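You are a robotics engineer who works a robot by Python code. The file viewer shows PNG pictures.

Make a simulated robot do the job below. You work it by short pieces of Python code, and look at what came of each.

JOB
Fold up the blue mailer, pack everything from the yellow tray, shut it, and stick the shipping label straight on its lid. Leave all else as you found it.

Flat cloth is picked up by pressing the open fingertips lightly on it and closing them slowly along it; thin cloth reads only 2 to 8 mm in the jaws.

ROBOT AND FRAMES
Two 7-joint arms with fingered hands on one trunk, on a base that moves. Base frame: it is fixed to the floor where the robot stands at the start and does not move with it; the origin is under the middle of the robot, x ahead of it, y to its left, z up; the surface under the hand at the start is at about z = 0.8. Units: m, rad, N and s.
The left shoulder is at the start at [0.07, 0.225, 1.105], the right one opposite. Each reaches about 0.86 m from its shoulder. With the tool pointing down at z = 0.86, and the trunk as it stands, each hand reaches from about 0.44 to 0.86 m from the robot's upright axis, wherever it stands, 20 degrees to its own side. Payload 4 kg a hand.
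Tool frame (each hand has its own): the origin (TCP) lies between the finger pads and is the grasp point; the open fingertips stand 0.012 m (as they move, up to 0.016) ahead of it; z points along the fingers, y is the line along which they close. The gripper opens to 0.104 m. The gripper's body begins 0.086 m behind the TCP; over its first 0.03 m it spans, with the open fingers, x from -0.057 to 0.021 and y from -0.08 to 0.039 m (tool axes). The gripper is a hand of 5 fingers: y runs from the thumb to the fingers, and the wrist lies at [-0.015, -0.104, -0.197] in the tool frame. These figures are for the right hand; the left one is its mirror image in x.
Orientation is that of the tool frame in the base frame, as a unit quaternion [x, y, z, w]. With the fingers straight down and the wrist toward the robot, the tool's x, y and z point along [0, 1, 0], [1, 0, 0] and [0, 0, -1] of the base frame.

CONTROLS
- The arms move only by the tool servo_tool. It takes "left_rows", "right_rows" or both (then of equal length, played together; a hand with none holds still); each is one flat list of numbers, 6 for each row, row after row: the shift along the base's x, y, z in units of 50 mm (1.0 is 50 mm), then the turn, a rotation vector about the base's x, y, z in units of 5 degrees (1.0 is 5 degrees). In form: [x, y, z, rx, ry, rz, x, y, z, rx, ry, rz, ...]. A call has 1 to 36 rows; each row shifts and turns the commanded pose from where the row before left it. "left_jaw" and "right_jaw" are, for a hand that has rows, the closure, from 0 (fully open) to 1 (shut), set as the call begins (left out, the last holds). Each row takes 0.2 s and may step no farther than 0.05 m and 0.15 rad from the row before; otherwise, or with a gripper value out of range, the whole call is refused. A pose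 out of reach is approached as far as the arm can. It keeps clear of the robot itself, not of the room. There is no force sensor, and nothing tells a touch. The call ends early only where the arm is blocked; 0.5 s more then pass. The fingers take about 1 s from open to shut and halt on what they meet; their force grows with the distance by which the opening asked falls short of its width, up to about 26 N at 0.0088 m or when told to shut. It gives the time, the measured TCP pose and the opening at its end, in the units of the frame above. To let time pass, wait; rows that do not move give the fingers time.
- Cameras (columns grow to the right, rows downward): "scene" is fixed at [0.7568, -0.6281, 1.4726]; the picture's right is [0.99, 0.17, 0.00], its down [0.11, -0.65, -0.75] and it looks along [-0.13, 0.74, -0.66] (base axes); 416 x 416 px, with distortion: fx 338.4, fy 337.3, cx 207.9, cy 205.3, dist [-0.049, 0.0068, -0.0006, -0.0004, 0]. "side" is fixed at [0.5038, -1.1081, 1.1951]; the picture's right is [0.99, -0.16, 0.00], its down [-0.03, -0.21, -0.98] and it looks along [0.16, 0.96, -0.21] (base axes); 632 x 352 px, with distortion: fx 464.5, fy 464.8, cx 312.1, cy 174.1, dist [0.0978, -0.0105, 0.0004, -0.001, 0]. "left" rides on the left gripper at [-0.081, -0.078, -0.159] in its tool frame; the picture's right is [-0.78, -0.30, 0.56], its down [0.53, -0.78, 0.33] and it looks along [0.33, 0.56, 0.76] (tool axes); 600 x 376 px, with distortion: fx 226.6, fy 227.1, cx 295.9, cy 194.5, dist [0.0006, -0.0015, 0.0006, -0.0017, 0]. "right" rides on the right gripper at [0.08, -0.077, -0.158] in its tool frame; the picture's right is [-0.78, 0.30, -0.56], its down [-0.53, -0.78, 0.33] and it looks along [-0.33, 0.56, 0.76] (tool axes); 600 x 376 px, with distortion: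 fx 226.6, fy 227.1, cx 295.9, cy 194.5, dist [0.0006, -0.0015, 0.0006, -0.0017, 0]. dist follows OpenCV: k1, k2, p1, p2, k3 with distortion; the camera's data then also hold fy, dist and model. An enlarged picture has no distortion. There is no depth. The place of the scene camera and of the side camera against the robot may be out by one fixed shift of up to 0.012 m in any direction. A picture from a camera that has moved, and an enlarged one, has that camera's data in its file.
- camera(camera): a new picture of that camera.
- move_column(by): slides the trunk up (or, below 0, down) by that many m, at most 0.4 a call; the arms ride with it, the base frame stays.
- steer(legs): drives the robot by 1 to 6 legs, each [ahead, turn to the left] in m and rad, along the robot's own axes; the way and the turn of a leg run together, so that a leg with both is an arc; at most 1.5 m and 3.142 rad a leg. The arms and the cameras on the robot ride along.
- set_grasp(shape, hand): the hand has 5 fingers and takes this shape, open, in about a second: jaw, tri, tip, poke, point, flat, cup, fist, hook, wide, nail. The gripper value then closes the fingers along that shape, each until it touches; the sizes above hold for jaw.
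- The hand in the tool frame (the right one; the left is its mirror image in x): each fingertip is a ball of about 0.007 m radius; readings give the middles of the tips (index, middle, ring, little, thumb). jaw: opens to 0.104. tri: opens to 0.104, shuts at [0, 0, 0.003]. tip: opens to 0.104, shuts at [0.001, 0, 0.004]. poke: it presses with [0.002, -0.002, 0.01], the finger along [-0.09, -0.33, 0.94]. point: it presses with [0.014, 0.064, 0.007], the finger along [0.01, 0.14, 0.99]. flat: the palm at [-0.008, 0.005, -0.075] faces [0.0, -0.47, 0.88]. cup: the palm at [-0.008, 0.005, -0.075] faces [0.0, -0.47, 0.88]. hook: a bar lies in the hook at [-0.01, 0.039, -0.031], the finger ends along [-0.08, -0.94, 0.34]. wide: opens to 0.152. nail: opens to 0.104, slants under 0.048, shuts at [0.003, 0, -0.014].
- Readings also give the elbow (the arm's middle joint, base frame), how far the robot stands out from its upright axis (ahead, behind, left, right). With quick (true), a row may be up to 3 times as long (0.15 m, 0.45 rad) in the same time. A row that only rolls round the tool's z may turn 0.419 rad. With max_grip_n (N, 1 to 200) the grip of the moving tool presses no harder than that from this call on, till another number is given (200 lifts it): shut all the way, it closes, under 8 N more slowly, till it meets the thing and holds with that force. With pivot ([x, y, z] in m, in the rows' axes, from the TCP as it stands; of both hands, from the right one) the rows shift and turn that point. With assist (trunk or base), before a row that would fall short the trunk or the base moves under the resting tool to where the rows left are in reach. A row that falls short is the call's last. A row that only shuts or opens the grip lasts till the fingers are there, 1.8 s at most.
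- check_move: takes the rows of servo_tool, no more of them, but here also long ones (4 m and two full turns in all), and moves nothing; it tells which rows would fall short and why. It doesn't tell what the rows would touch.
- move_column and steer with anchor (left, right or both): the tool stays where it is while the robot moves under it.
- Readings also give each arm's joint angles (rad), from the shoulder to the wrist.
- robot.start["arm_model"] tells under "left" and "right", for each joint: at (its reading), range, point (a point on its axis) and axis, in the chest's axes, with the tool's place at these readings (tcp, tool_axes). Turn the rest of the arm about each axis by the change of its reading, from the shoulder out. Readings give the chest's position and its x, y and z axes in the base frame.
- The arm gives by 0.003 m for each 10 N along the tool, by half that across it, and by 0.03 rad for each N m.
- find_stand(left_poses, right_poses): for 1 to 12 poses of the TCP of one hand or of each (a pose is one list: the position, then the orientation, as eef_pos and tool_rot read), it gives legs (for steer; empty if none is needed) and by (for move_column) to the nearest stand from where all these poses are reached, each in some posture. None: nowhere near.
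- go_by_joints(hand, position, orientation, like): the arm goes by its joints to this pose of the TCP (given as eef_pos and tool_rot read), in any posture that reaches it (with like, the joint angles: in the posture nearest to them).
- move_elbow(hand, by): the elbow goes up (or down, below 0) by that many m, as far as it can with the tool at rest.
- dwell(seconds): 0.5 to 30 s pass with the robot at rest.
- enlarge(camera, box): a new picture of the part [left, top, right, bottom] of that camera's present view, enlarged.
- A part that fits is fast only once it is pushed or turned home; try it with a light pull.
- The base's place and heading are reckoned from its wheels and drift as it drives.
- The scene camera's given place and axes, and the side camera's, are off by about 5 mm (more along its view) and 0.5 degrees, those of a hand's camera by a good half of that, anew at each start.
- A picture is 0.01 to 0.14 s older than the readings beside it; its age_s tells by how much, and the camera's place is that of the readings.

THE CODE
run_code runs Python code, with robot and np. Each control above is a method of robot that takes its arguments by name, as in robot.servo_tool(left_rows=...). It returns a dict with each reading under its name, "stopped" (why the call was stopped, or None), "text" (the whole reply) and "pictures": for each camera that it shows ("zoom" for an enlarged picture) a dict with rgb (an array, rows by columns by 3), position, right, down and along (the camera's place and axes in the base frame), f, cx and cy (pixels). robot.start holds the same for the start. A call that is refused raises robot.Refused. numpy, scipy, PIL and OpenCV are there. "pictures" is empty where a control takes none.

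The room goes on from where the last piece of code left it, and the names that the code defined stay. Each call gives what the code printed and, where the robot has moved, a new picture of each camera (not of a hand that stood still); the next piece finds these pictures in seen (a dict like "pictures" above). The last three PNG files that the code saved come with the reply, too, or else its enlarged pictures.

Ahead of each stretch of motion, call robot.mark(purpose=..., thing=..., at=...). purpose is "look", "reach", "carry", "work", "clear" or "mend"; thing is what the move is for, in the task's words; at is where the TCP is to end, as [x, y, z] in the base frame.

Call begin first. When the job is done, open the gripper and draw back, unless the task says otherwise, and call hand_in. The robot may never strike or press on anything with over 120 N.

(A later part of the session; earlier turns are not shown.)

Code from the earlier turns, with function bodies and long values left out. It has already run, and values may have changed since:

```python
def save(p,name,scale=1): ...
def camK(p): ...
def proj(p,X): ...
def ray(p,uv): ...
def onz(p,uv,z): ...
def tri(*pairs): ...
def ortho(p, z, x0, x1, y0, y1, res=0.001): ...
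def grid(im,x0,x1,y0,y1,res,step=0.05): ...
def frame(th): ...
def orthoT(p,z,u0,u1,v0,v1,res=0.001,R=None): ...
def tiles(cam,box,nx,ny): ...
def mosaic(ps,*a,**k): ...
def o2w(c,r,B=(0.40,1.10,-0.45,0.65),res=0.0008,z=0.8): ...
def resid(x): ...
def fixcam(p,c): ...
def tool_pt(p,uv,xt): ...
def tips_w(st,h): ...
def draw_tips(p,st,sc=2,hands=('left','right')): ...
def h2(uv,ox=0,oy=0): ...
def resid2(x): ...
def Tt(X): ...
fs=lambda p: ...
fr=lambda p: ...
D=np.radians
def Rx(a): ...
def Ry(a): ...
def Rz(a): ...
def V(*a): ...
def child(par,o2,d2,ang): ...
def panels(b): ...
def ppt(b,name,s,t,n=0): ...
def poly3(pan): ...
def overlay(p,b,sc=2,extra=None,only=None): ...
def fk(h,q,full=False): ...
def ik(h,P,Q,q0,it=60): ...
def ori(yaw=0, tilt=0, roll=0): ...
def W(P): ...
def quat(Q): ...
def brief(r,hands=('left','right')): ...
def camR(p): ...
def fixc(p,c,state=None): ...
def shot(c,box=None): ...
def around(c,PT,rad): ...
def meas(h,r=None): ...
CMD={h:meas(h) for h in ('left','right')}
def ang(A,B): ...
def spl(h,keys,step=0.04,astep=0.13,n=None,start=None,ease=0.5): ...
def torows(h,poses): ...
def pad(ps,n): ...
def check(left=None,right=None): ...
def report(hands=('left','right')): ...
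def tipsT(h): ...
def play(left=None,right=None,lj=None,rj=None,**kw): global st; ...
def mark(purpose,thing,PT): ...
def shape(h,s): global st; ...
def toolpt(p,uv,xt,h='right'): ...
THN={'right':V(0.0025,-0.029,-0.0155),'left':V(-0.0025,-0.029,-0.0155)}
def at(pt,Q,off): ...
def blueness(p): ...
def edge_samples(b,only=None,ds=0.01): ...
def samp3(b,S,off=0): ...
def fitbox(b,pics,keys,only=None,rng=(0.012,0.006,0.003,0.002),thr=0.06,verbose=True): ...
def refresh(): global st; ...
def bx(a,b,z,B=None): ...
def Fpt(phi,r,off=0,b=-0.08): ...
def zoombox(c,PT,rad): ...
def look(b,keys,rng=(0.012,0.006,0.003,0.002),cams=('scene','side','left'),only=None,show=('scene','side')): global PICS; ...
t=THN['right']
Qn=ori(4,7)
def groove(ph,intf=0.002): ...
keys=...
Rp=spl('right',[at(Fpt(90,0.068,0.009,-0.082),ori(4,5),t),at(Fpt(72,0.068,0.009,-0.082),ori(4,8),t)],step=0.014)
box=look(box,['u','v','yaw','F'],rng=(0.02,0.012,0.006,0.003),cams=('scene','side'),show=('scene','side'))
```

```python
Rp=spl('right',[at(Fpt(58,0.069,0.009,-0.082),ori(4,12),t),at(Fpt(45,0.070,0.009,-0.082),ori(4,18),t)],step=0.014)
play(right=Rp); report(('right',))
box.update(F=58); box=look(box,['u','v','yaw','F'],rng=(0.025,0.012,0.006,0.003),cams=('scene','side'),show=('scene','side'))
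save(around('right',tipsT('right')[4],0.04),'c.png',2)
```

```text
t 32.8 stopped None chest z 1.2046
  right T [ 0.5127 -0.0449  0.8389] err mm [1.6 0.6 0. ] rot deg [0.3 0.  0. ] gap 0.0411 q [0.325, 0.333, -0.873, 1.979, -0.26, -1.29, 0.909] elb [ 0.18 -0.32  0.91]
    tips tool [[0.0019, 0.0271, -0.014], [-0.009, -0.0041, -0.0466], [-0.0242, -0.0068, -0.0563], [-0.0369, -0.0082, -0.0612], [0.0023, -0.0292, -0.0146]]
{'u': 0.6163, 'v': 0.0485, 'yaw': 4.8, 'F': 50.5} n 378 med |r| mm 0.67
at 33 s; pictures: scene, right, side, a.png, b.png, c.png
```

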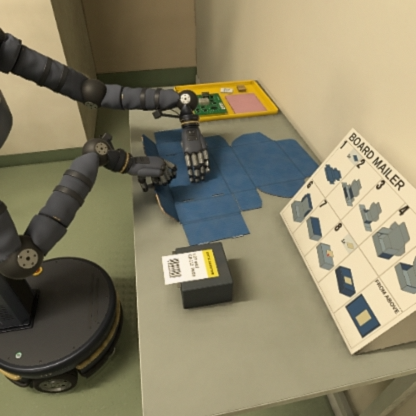

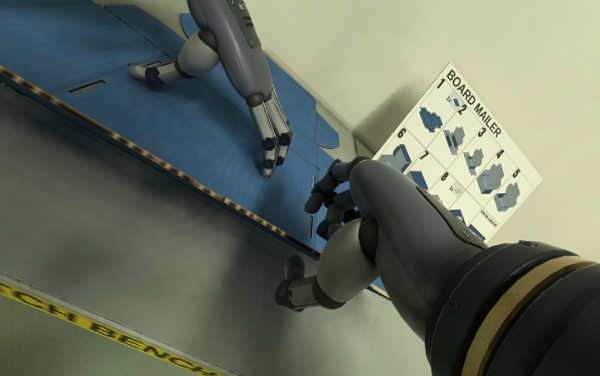

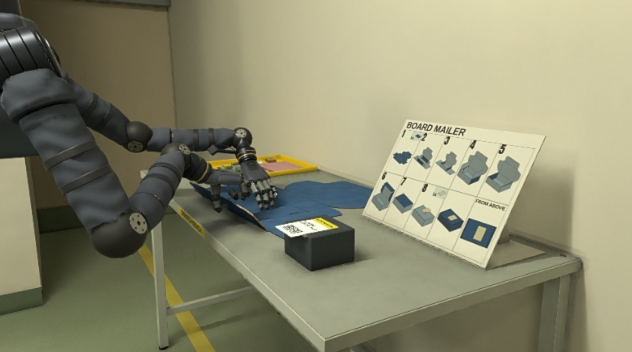

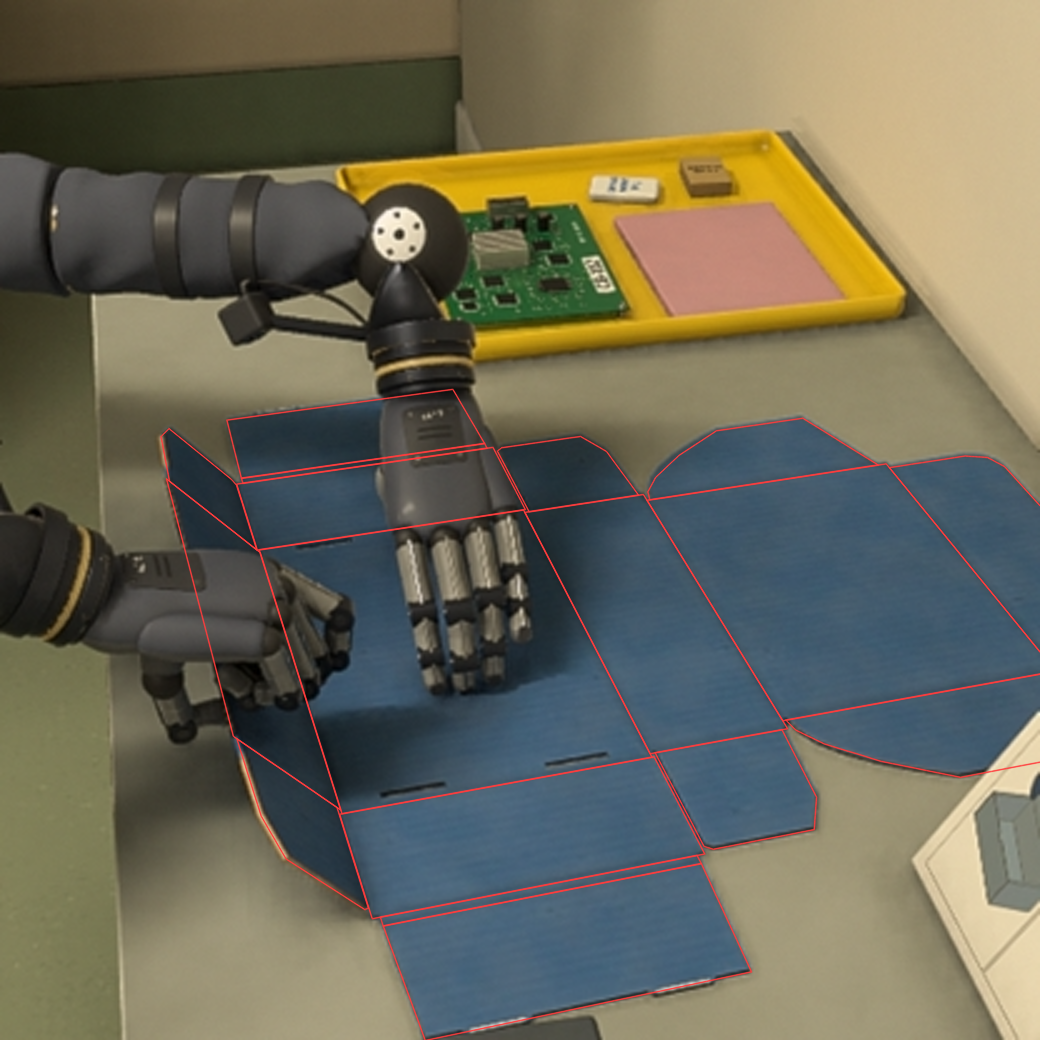

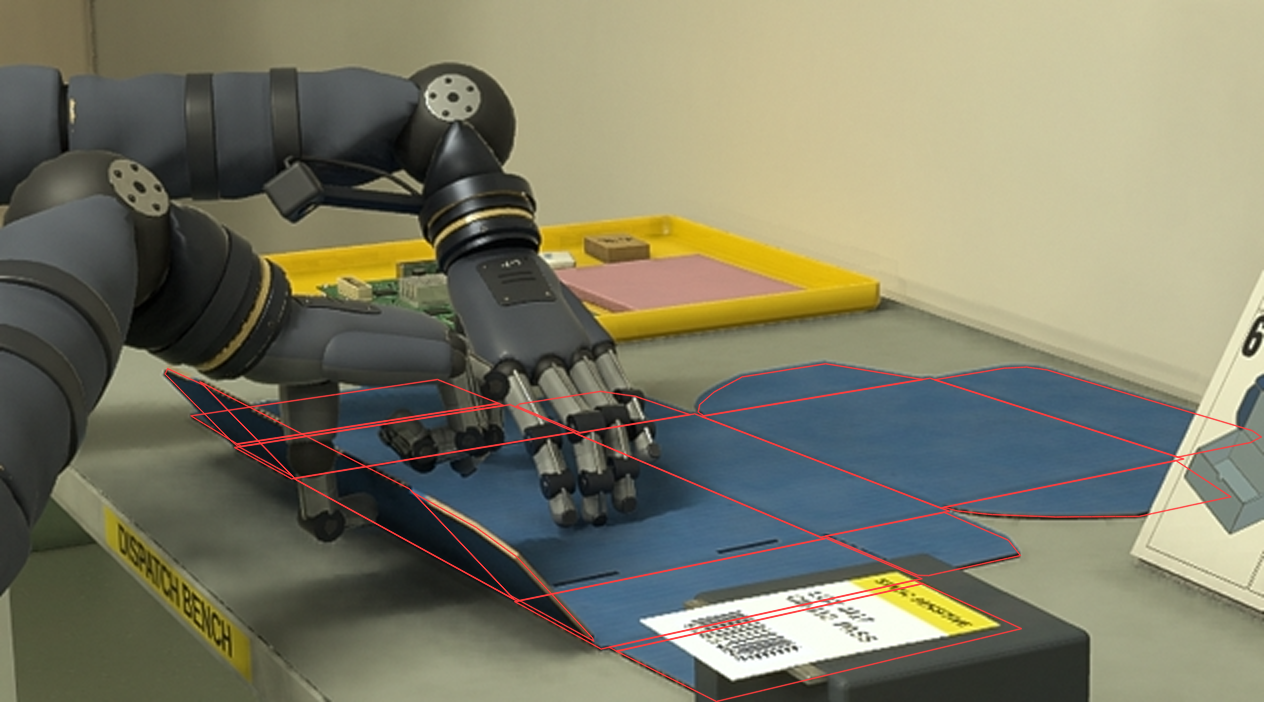

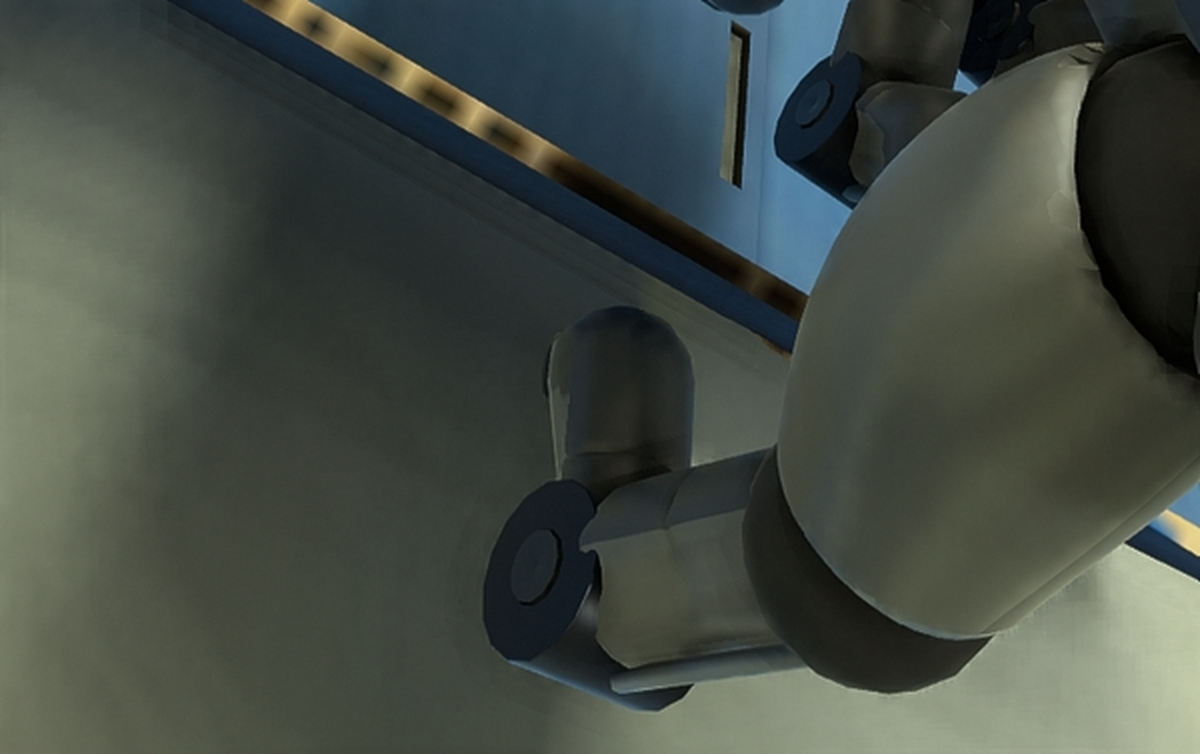

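```python
QL=ori(-90+box['yaw'],0.7)
mark('work','front wall of the blue mailer',at(Fpt(150,0.068,0.0095,-0.085),ori(5,5),t)[0])
Lp=spl('left',[(CMD['left'][0]+V(0.006,0,0.018),CMD['left'][1]),(bx(0.042,0.036,0.807),QL),(bx(0.047,0.036,0.7885),QL)],n=6)
Rp=[CMD['right']]*3+spl('right',[at(Fpt(52,0.070,0.009,-0.083),ori(5,16),t)],n=3)
Rp+=spl('right',[at(Fpt(p,r,o,-0.085),ori(5,ti),t) for p,r,o,ti in ((70,0.070,0.009,10),(90,0.070,0.009,7),(110,0.070,0.009,5),(130,0.069,0.0095,5),(150,0.068,0.010,5))],step=0.016,start=Rp[-1])
if check(Lp,Rp): play(Lp,Rp); report()
box.update(F=148); box=look(box,['u','v','yaw','F'],rng=(0.015,0.008,0.004,0.003),cams=('scene','side'),show=('scene','side'))
```

```text
check(15 rows): every row is in reach
t 36.3 stopped None chest z 1.2052
  left T [0.6582 0.0871 0.7957] err mm [-1.9 -1.2  7.2] rot deg [-0.2 -0.3  0.3] gap 0.1519 q [1.059, 0.059, -0.581, 0.403, 1.206, -1.283, -1.478] elb [0.37 0.24 1.06]
    tips tool [[-0.0058, 0.0828, -0.0138], [0.01, 0.0828, -0.0128], [0.0277, 0.0839, -0.0168], [0.0462, 0.0783, -0.0385], [0.0031, -0.0841, -0.0149]]
  right T [ 0.6167 -0.0384  0.8384] err mm [-1.9  0.7  7.2] rot deg [ 0.2 -0.1  0. ] gap 0.0419 q [0.641, 0.178, -0.768, 1.515, 0.112, -1.288, 0.693] elb [ 0.28 -0.27  0.95]
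    tips tool [[0.0019, 0.0271, -0.014], [-0.009, -0.0041, -0.0466], [-0.0242, -0.0068, -0.0563], [-0.0369, -0.0082, -0.0612], [0.0016, -0.0278, -0.0152]]
{'u': 0.6239, 'v': 0.0467, 'yaw': 7.6, 'F': 134.7} n 404 med |r| mm 0.61
at 36 s; pictures: scene, right, left, side, a.png, b.png
```

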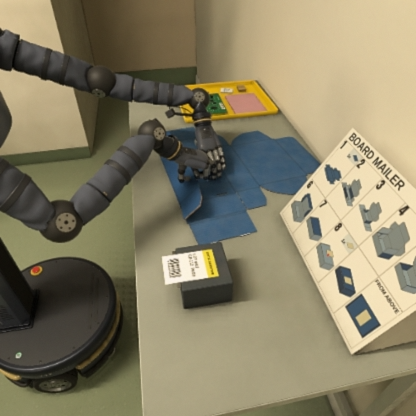

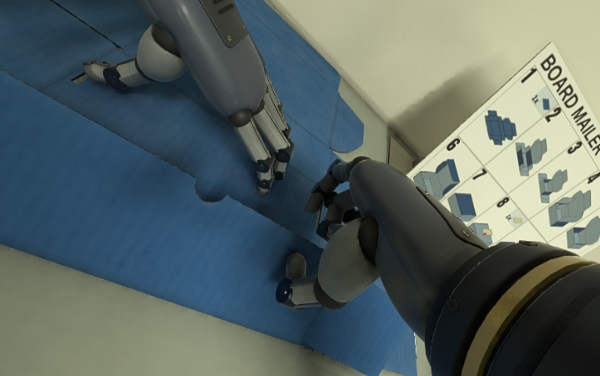

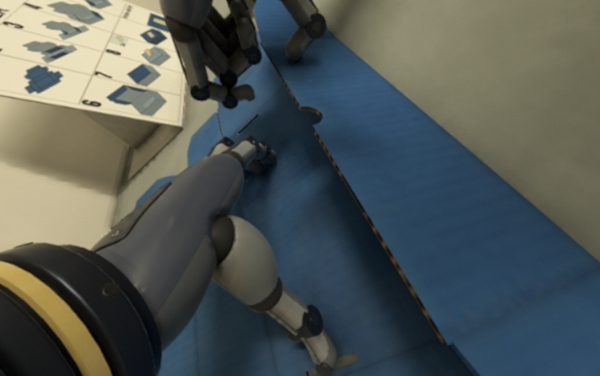

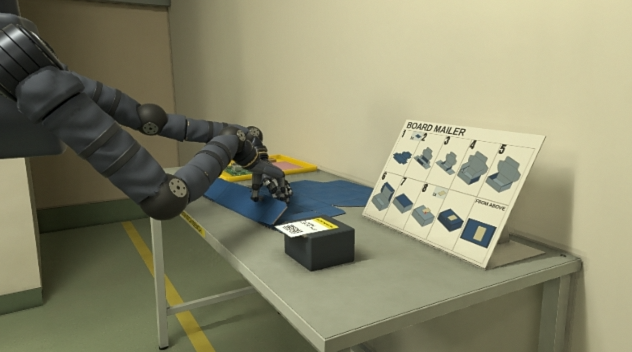

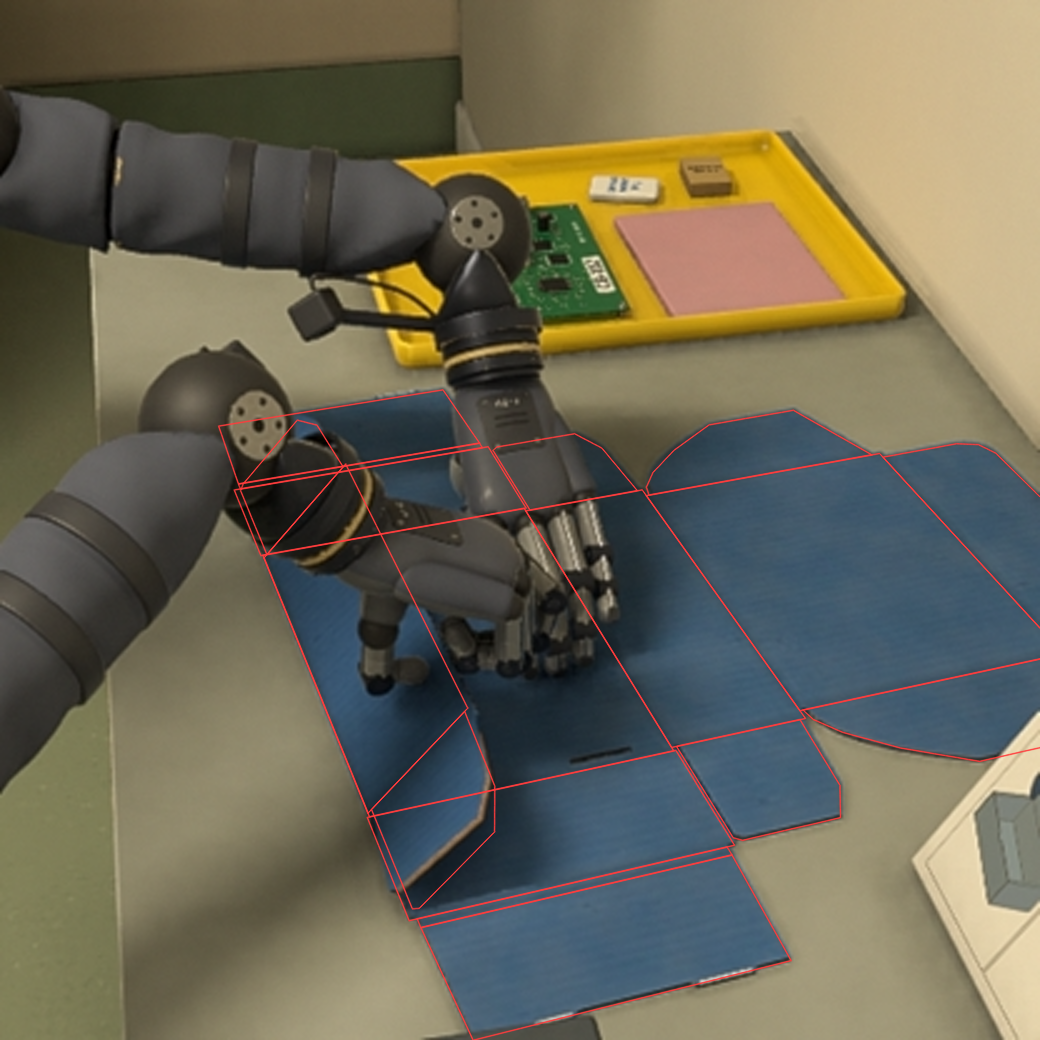

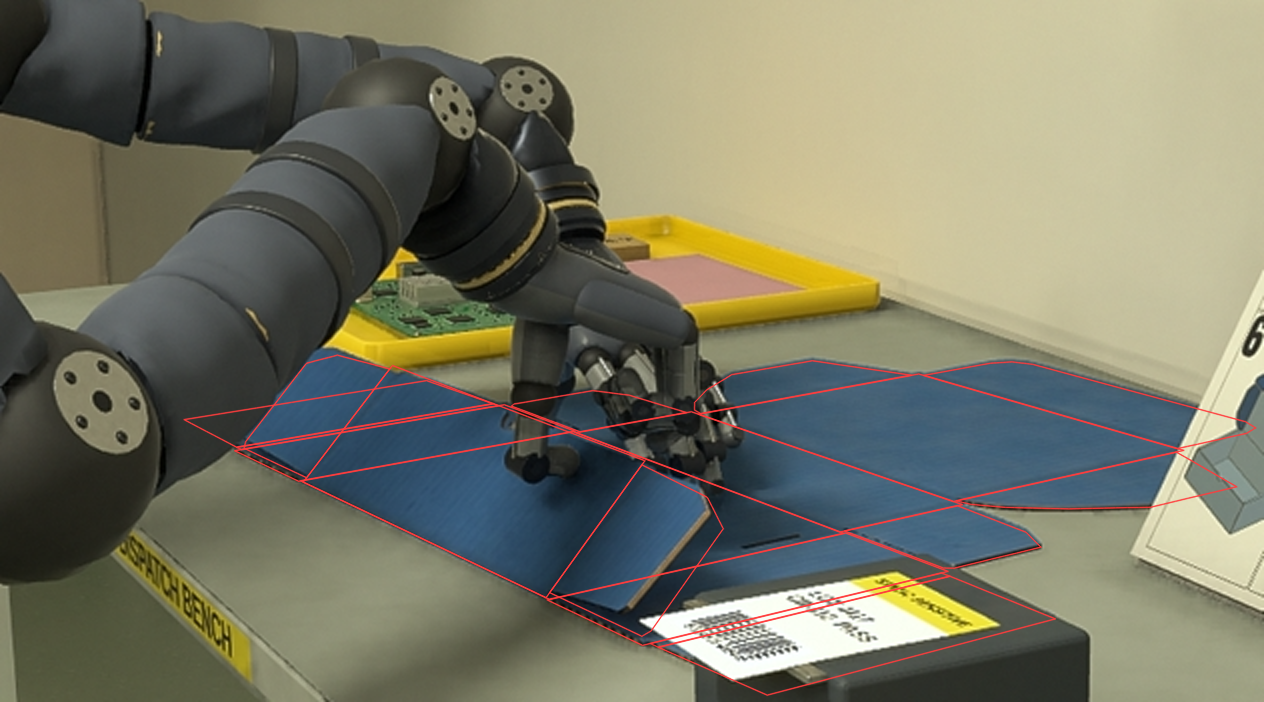

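```python
Rp=spl('right',[at(Fpt(p,r,0.0095,-0.085),ori(7,ti),t) for p,r,ti in ((122,0.063,5),(100,0.066,6),(80,0.069,8),(62,0.070,12))],step=0.022)
play(right=Rp); report()
box.update(F=72); box=look(box,['u','v','yaw','F','eFR','eFL'],rng=(0.02,0.012,0.006,0.003),cams=('scene','side'),show=('scene','side'))
save(around('right',tipsT('right')[4],0.04),'c.png',2)
```

```text
t 37.8 stopped None chest z 1.2054
  left T [0.6597 0.0873 0.7958] err mm [-0.4 -1.   7.3] rot deg [-0.4 -0.3 -0.1] gap 0.1519 q [1.065, 0.056, -0.579, 0.394, 1.208, -1.285, -1.489] elb [0.36 0.23 1.06]
    tips tool [[-0.0058, 0.0828, -0.0138], [0.01, 0.0828, -0.0128], [0.0277, 0.0839, -0.0168], [0.0462, 0.0783, -0.0385], [-0.0011, -0.0831, -0.0157]]
  right T [ 0.5362 -0.0539  0.8499] err mm [-1.3 -0.6  0.2] rot deg [-0.   0.  -0.1] gap 0.0407 q [0.433, 0.33, -0.806, 1.918, -0.03, -1.333, 0.778] elb [ 0.22 -0.32  0.92]
    tips tool [[0.0019, 0.0271, -0.014], [-0.009, -0.0041, -0.0466], [-0.0242, -0.0068, -0.0563], [-0.0369, -0.0082, -0.0612], [0.0009, -0.0297, -0.0154]]
{'u': 0.6245, 'v': 0.0469, 'yaw': 7.5, 'F': 69.6, 'eFR': -0.5, 'eFL': -0.5} n 387 med |r| mm 0.56
at 38 s; pictures: scene, right, side, a.png, b.png, c.png
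```

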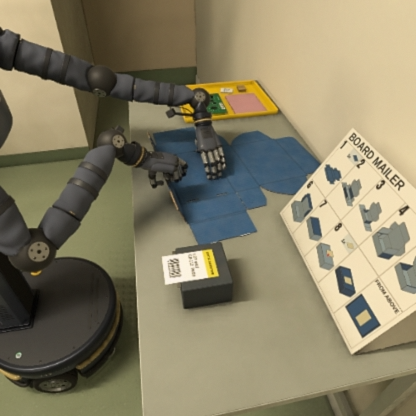

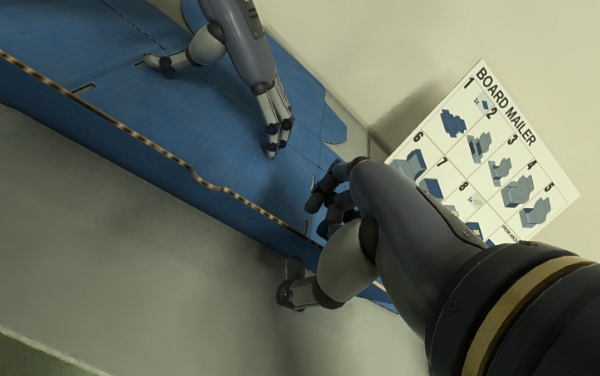

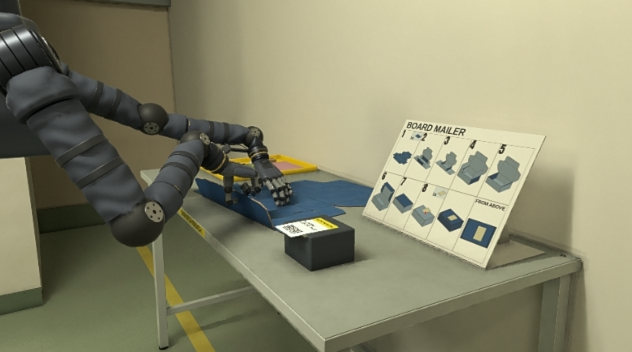

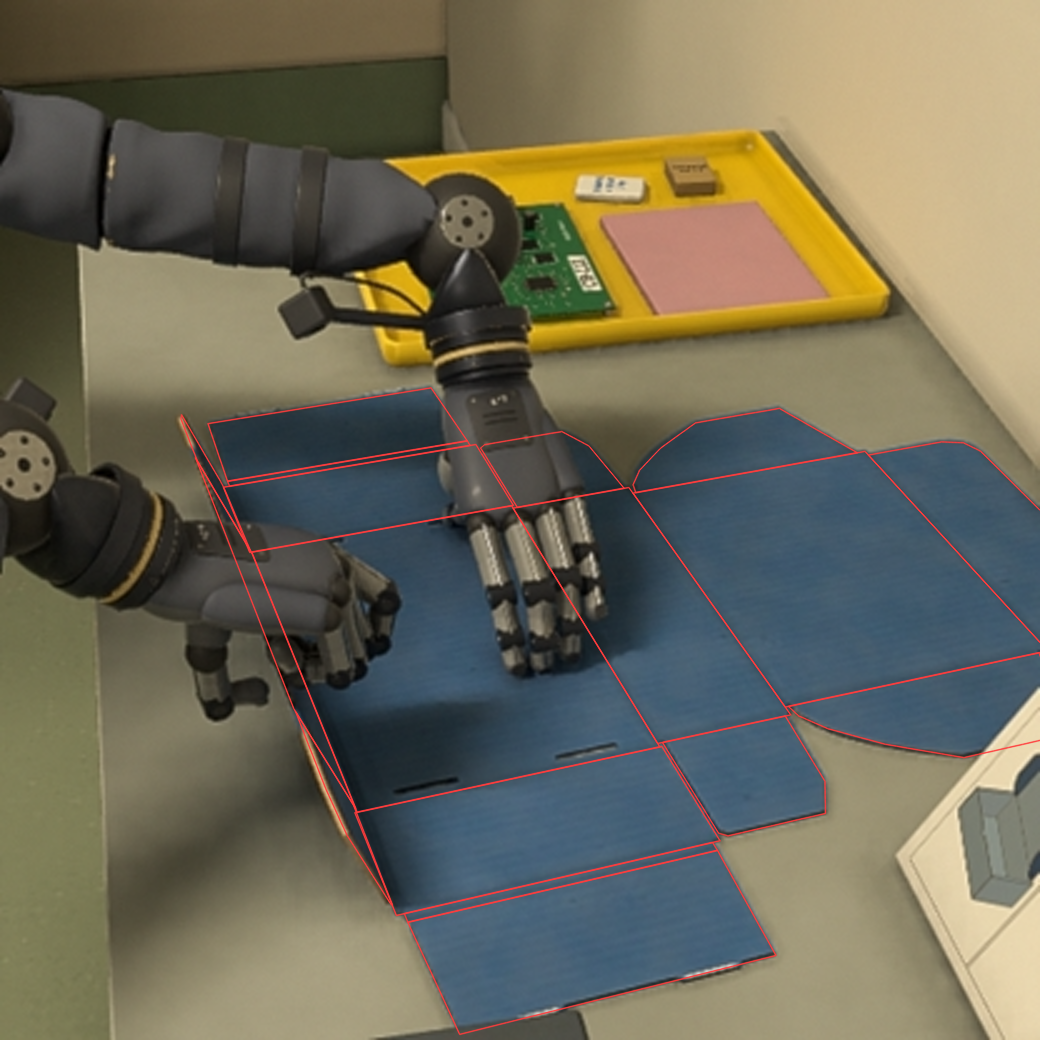

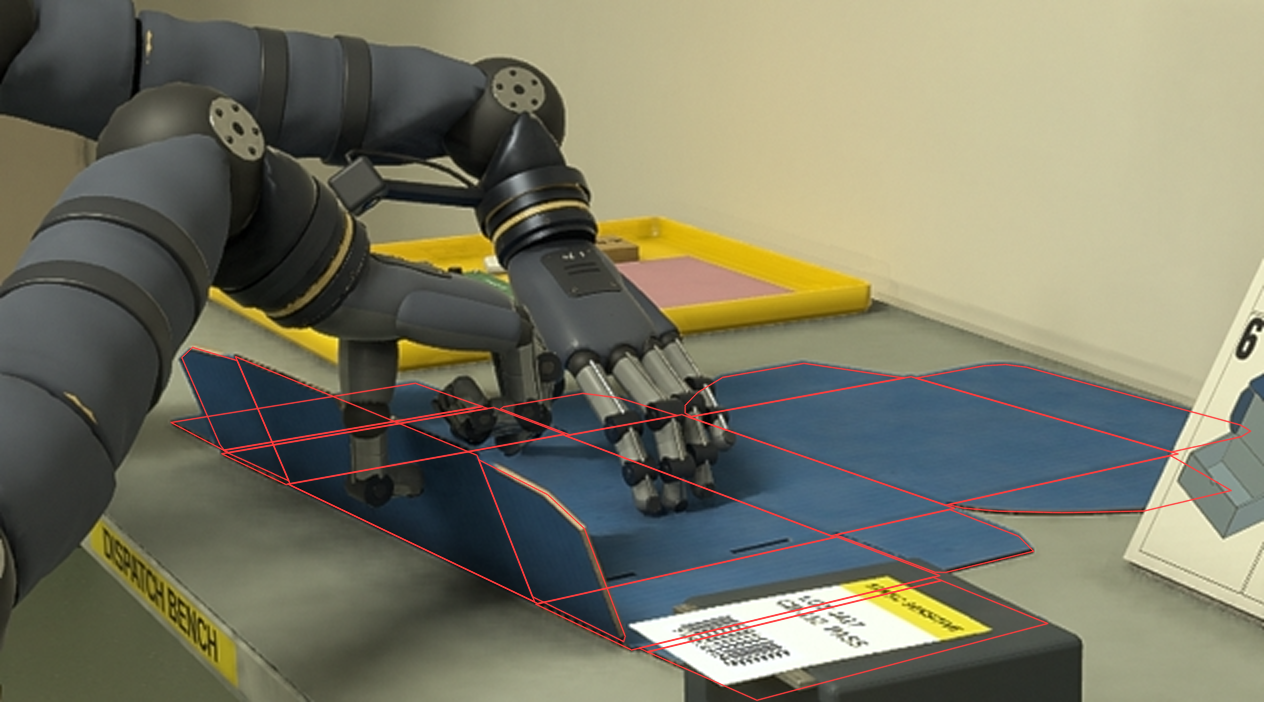

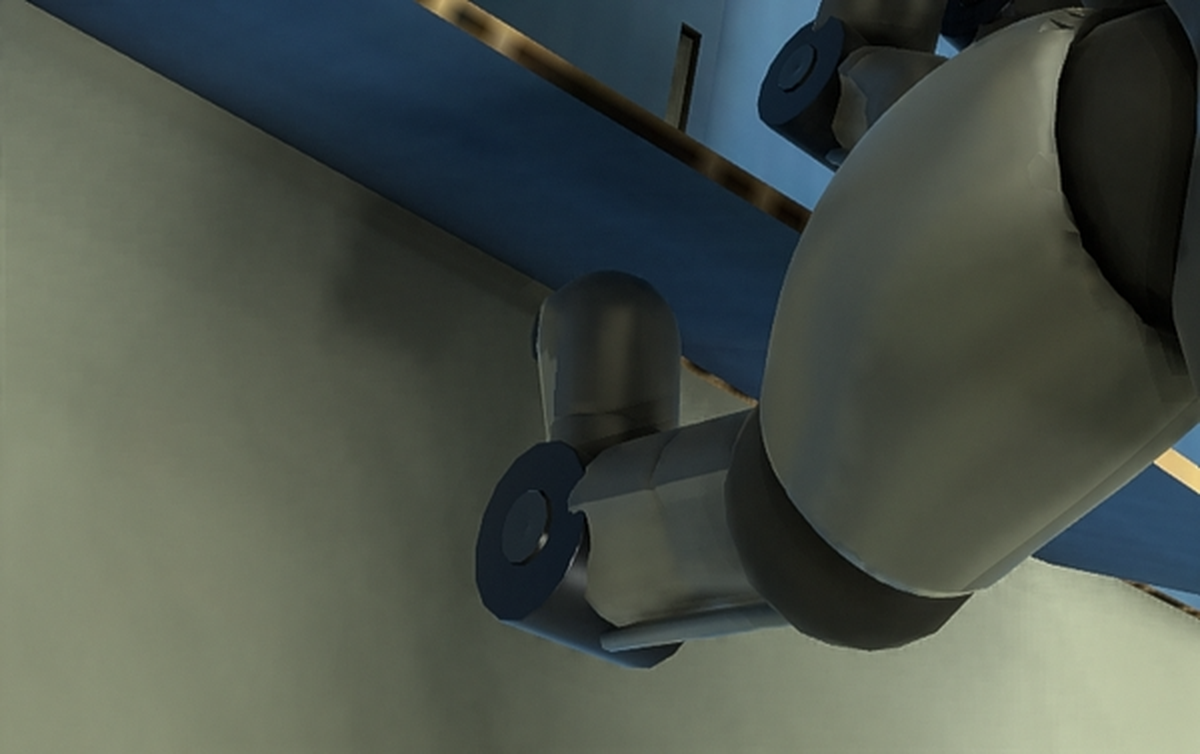

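```python
box.update(eFR=0,eFL=0)
mark('work','front wall of the blue mailer',at(Fpt(155,0.069,0.0115,-0.08),ori(7,5),t)[0])
Lp=spl('left',[(CMD['left'][0]+V(0,0,-0.005),CMD['left'][1])],n=2)
Rp=spl('right',[at(Fpt(p,r,o,-0.08),ori(7,ti),t) for p,r,o,ti in ((72,0.074,0.009,10),(90,0.074,0.009,7),(110,0.073,0.0095,5),(130,0.071,0.011,5),(155,0.069,0.0115,5))],step=0.017)
if check(Lp,Rp): play(Lp,Rp); report()
box.update(F=148); box=look(box,['u','v','yaw','F','eFR','eFL'],rng=(0.015,0.008,0.004,0.003),cams=('scene','side','left'),show=('scene','side','left'))
```

```text
check(8 rows): every row is in reach
t 39.8 stopped None chest z 1.205
  left T [0.6596 0.0861 0.7935] err mm [-0.5 -2.2 10. ] rot deg [-0.3 -0.5  0.1] gap 0.1519 q [1.093, 0.037, -0.572, 0.314, 1.213, -1.265, -1.532] elb [0.37 0.23 1.07]
    tips tool [[-0.0058, 0.0828, -0.0138], [0.0143, 0.0833, -0.0138], [0.0277, 0.0839, -0.0168], [0.0462, 0.0783, -0.0385], [0.0008, -0.0838, -0.0165]]
  right T [ 0.6301 -0.035   0.8377] err mm [-3.9  0.3  9.5] rot deg [-0.1  0.2 -0.1] gap 0.0411 q [0.668, 0.159, -0.756, 1.443, 0.145, -1.241, 0.635] elb [ 0.29 -0.26  0.96]
    tips tool [[0.0019, 0.0271, -0.014], [-0.009, -0.0041, -0.0466], [-0.0242, -0.0068, -0.0563], [-0.0369, -0.0082, -0.0612], [0.0013, -0.0298, -0.0154]]
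{'u': 0.6278, 'v': 0.0464, 'yaw': 8.6, 'F': 145.8, 'eFR': -10.0, 'eFL': -4.6} n 479 med |r| mm 0.69
at 40 s; pictures: scene, right, side, a.png, b.png, c.png
```

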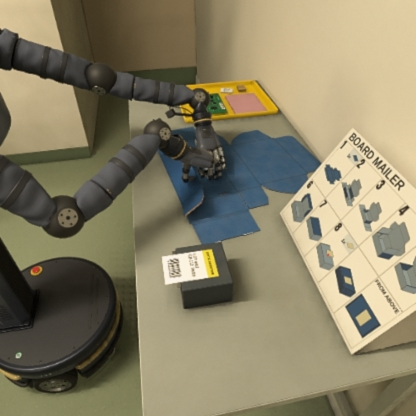

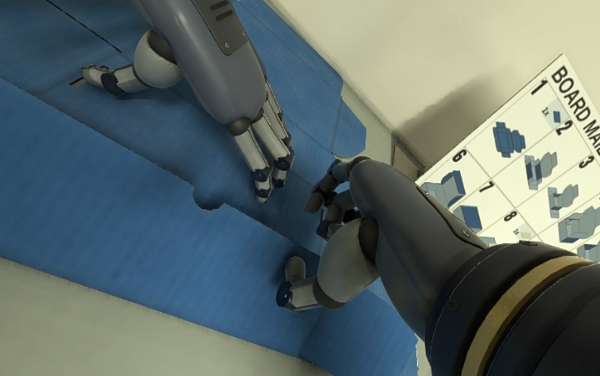

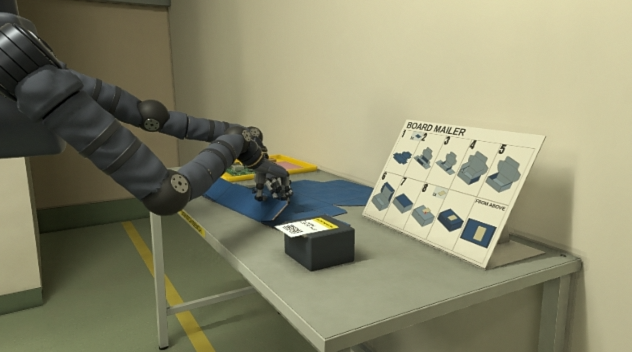

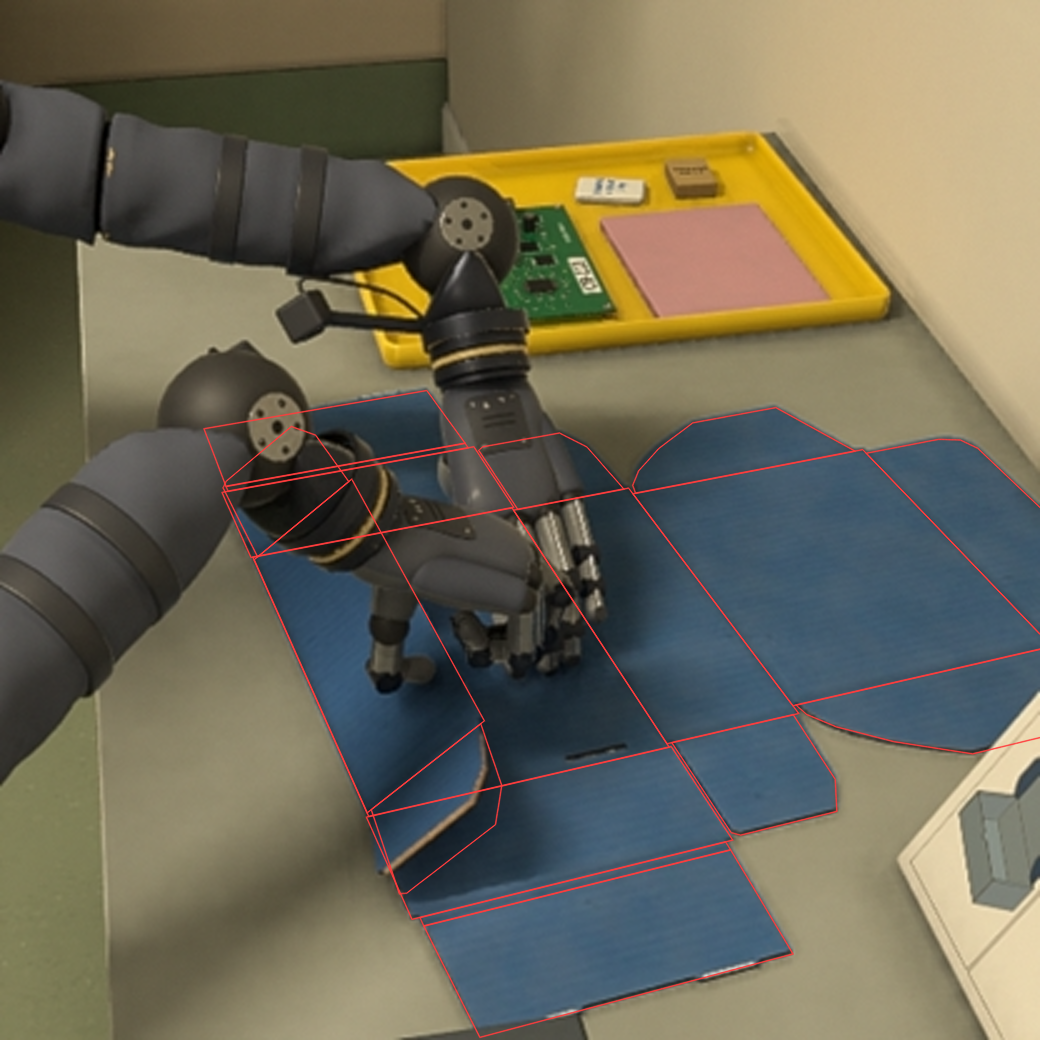

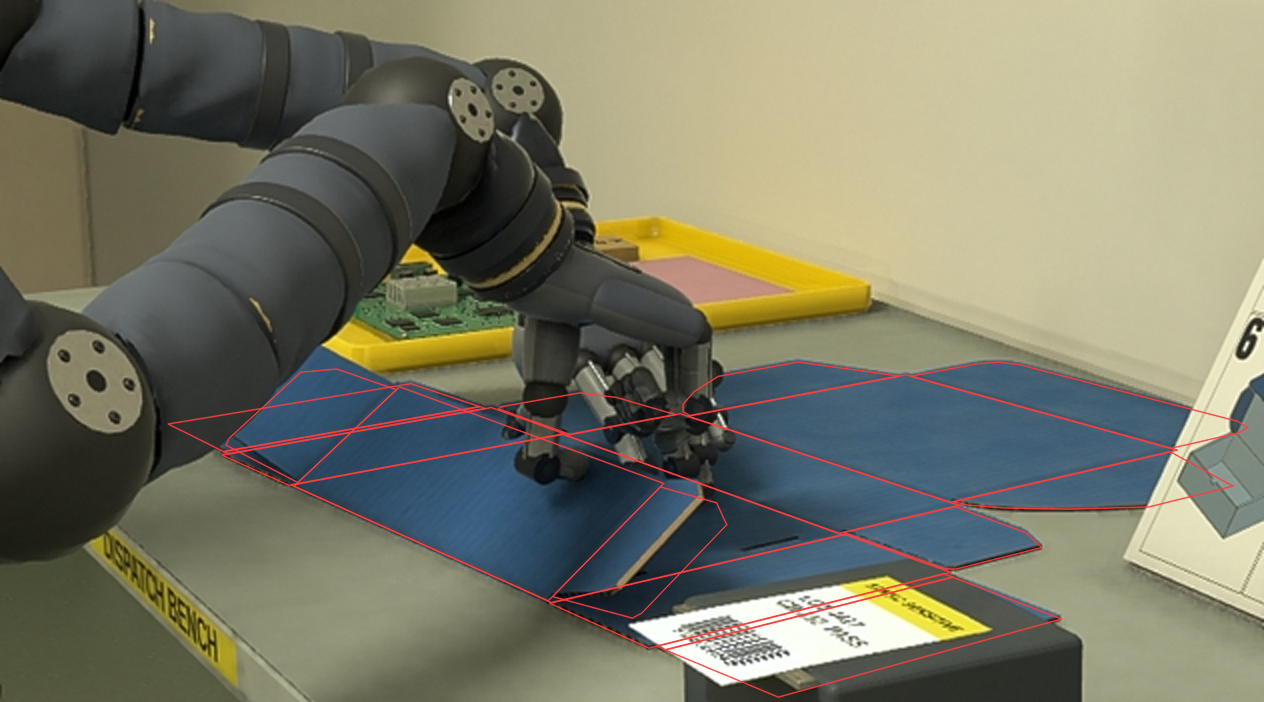

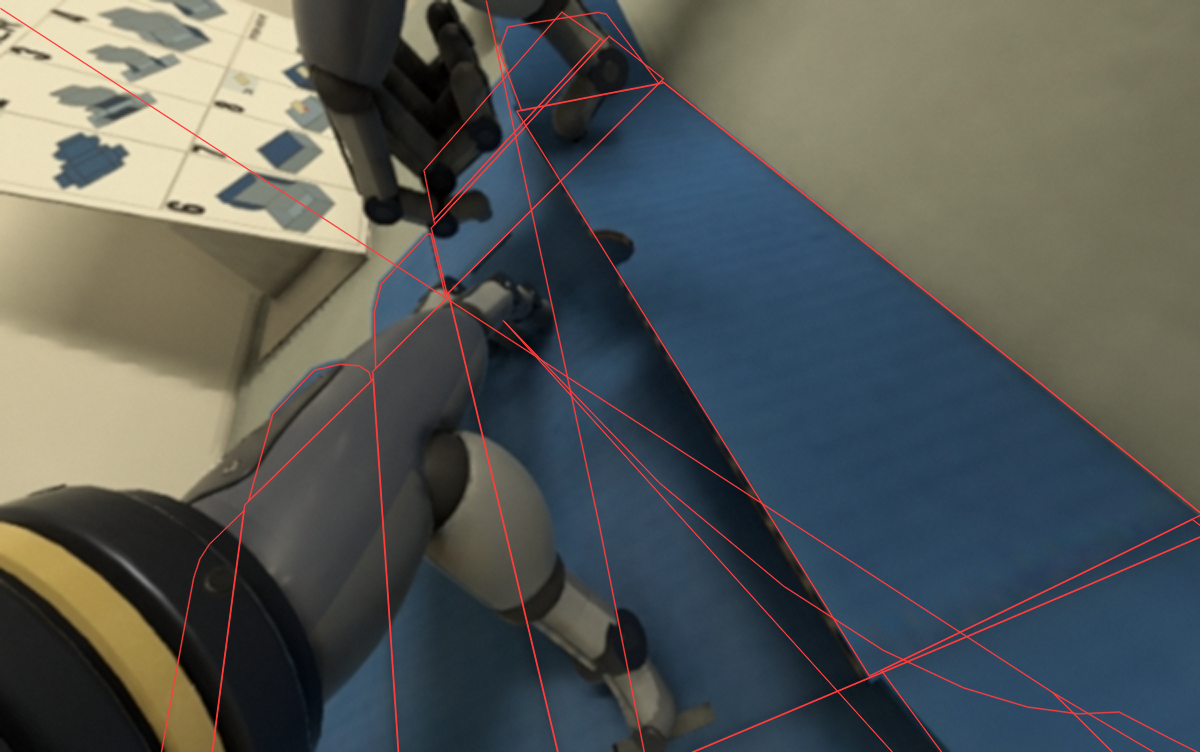

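```python
mark('clear','front wall of the blue mailer',at(Fpt(69,0.068,0.0095,-0.08),ori(8,12),t)[0])
Rp=spl('right',[at(Fpt(p,r,0.0105,-0.08),ori(8,ti),t) for p,r,ti in ((130,0.066,5),(105,0.067,6),(85,0.068,9),(69,0.068,12))],step=0.024)
play(right=Rp); report()
box.update(F=77,eFR=0,eFL=0); box=look(box,['u','v','yaw','F','eFR','eFL'],rng=(0.012,0.006,0.003),cams=('scene','side'),show=('scene','side'))
```

```text
t 41.5 stopped None chest z 1.2033
  left T [0.6629 0.0873 0.7944] err mm [ 2.8 -1.  10.9] rot deg [-0.6 -0.3  0.4] gap 0.1519 q [1.087, 0.04, -0.572, 0.333, 1.213, -1.267, -1.517] elb [0.37 0.23 1.06]
    tips tool [[-0.0058, 0.0828, -0.0138], [0.011, 0.0831, -0.0133], [0.0277, 0.0839, -0.0168], [0.0462, 0.0783, -0.0385], [-0.0001, -0.0841, -0.016]]
  right T [ 0.55   -0.0494  0.8528] err mm [ 0.5 -0.1  0.7] rot deg [-0.2  0.  -0. ] gap 0.041 q [0.461, 0.311, -0.796, 1.874, -0.005, -1.311, 0.745] elb [ 0.22 -0.31  0.93]
    tips tool [[0.0019, 0.0271, -0.014], [-0.009, -0.0041, -0.0466], [-0.0242, -0.0068, -0.0563], [-0.0369, -0.0082, -0.0612], [0.0008, -0.0301, -0.0145]]
{'u': 0.6278, 'v': 0.0467, 'yaw': 8.6, 'F': 74.7, 'eFR': -6.4, 'eFL': -5.4} n 404 med |r| mm 0.60
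at 41 s; pictures: scene, right, side, a.png, b.png
```

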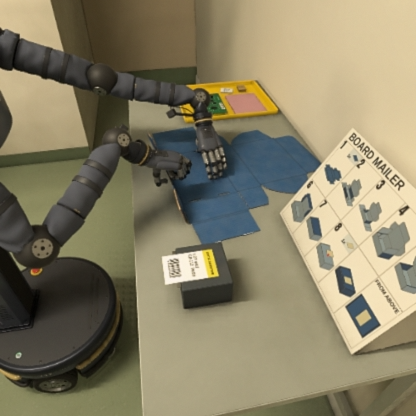

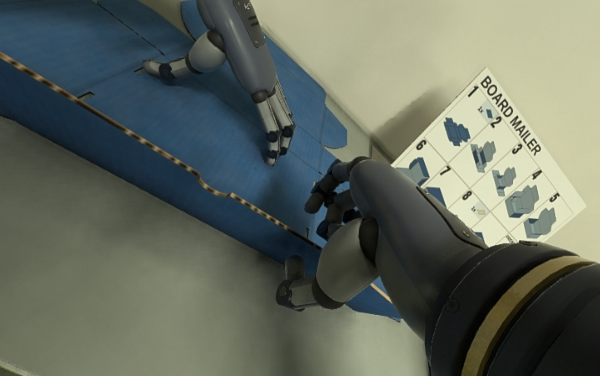

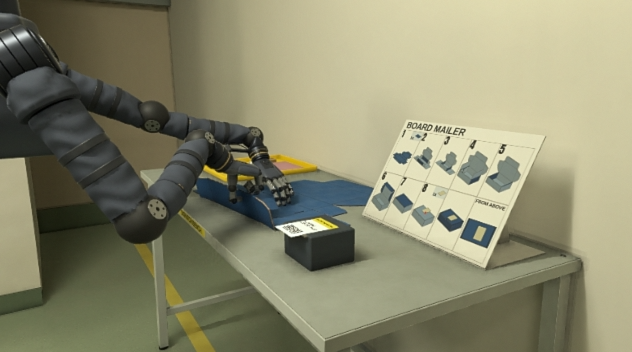

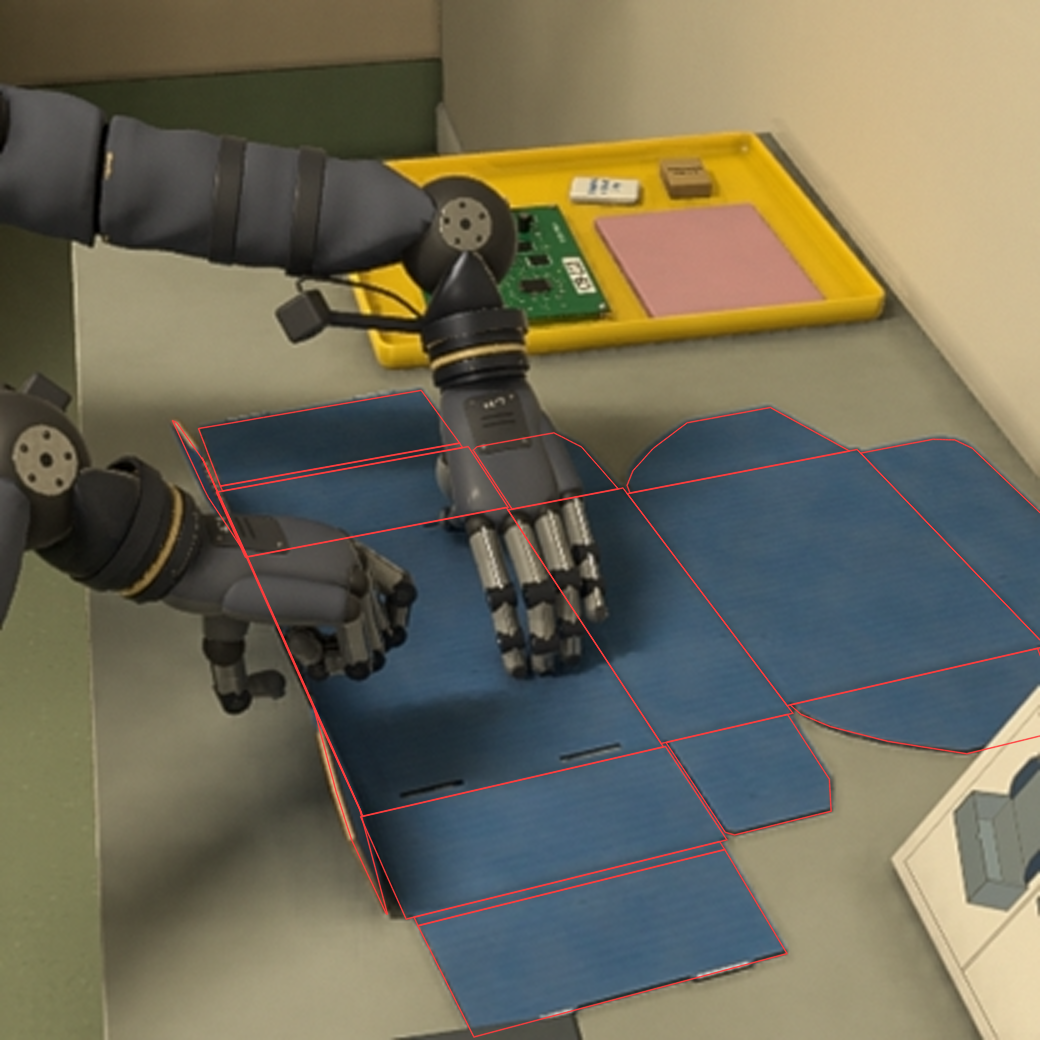

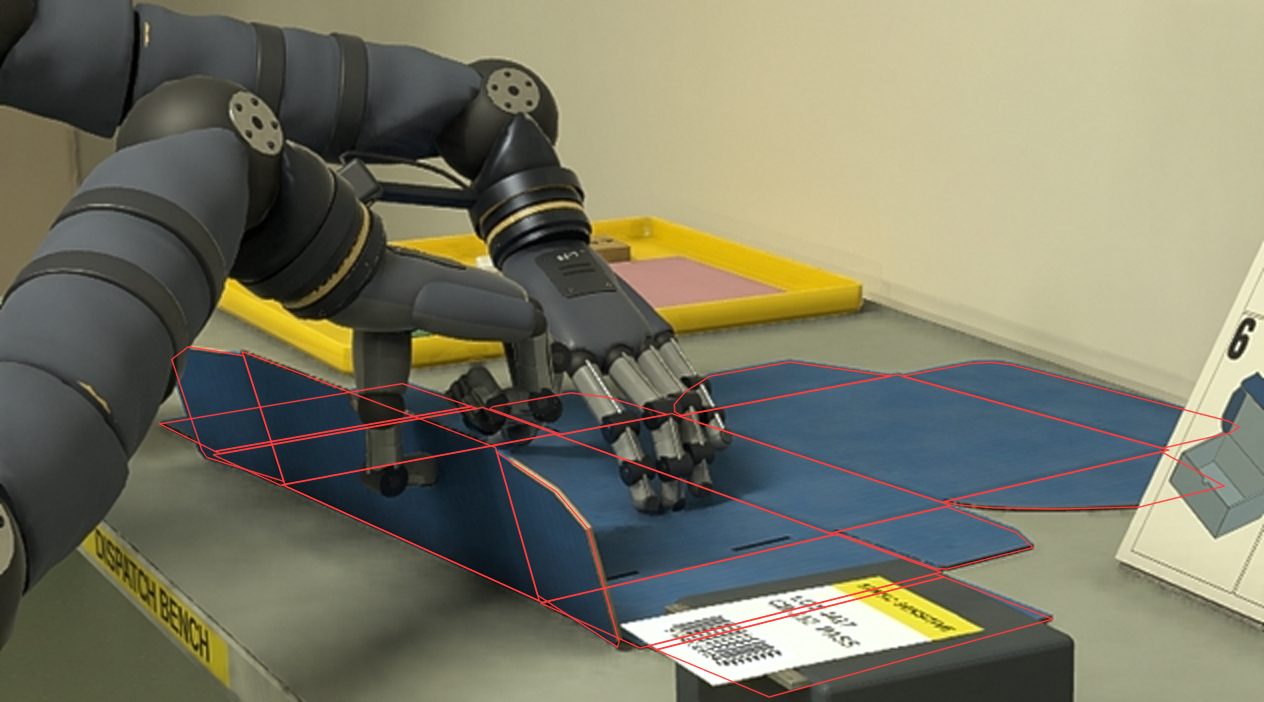

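```python
def Qb(yaw=0,tilt=0,roll=0,B=None): return ori((B or box)['yaw']+yaw,tilt,roll)
mark('reach','lid and back wall of the blue mailer',(0.61,0.36,0.93))
Lp=spl('left',[(CMD['left'][0]+V(-0.005,0.01,0.05),CMD['left'][1]),((0.63,0.22,0.90),ori(-72,5)),((0.61,0.34,0.92),ori(-62,12))])
if check(Lp): play(Lp)
shape('left','flat'); shape('right','jaw'); report()
save(around('scene',CMD['left'][0]+V(0,0,0.05),0.15),'a.png',2.5)
save(around('side',CMD['left'][0]+V(0,0,0.05),0.12),'b.png',2)
```

```text
check(9 rows): every row is in reach
t 45.6 stopped None chest z 1.2054
  left T [0.6103 0.3399 0.9189] err mm [ 0.3 -0.1 -1.1] rot deg [0.1 0.1 0.1] gap 0.0002 q [0.726, 0.675, -0.211, 1.155, 1.45, -1.477, -1.117] elb [0.25 0.43 1.02]
    tips tool [[-0.0123, 0.0962, -0.0247], [0.0101, 0.1058, -0.0188], [0.0333, 0.0977, -0.0238], [0.0546, 0.0722, -0.0319], [-0.0408, 0.0571, -0.0473]]
  right T [ 0.5514 -0.0505  0.8524] err mm [ 1.9 -1.2  0.3] rot deg [-0.2  0.1  0.1] gap 0.0972 q [0.461, 0.311, -0.796, 1.876, -0.003, -1.312, 0.745] elb [ 0.23 -0.31  0.93]
    tips tool [[0.0061, 0.0593, 0.0024], [-0.0107, 0.0557, 0.0043], [-0.0268, 0.0538, 0.0009], [-0.0429, 0.048, -0.0155], [0.0015, -0.0579, 0.0018]]
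at 46 s; pictures: scene, right, left, side, a.png, b.png
```

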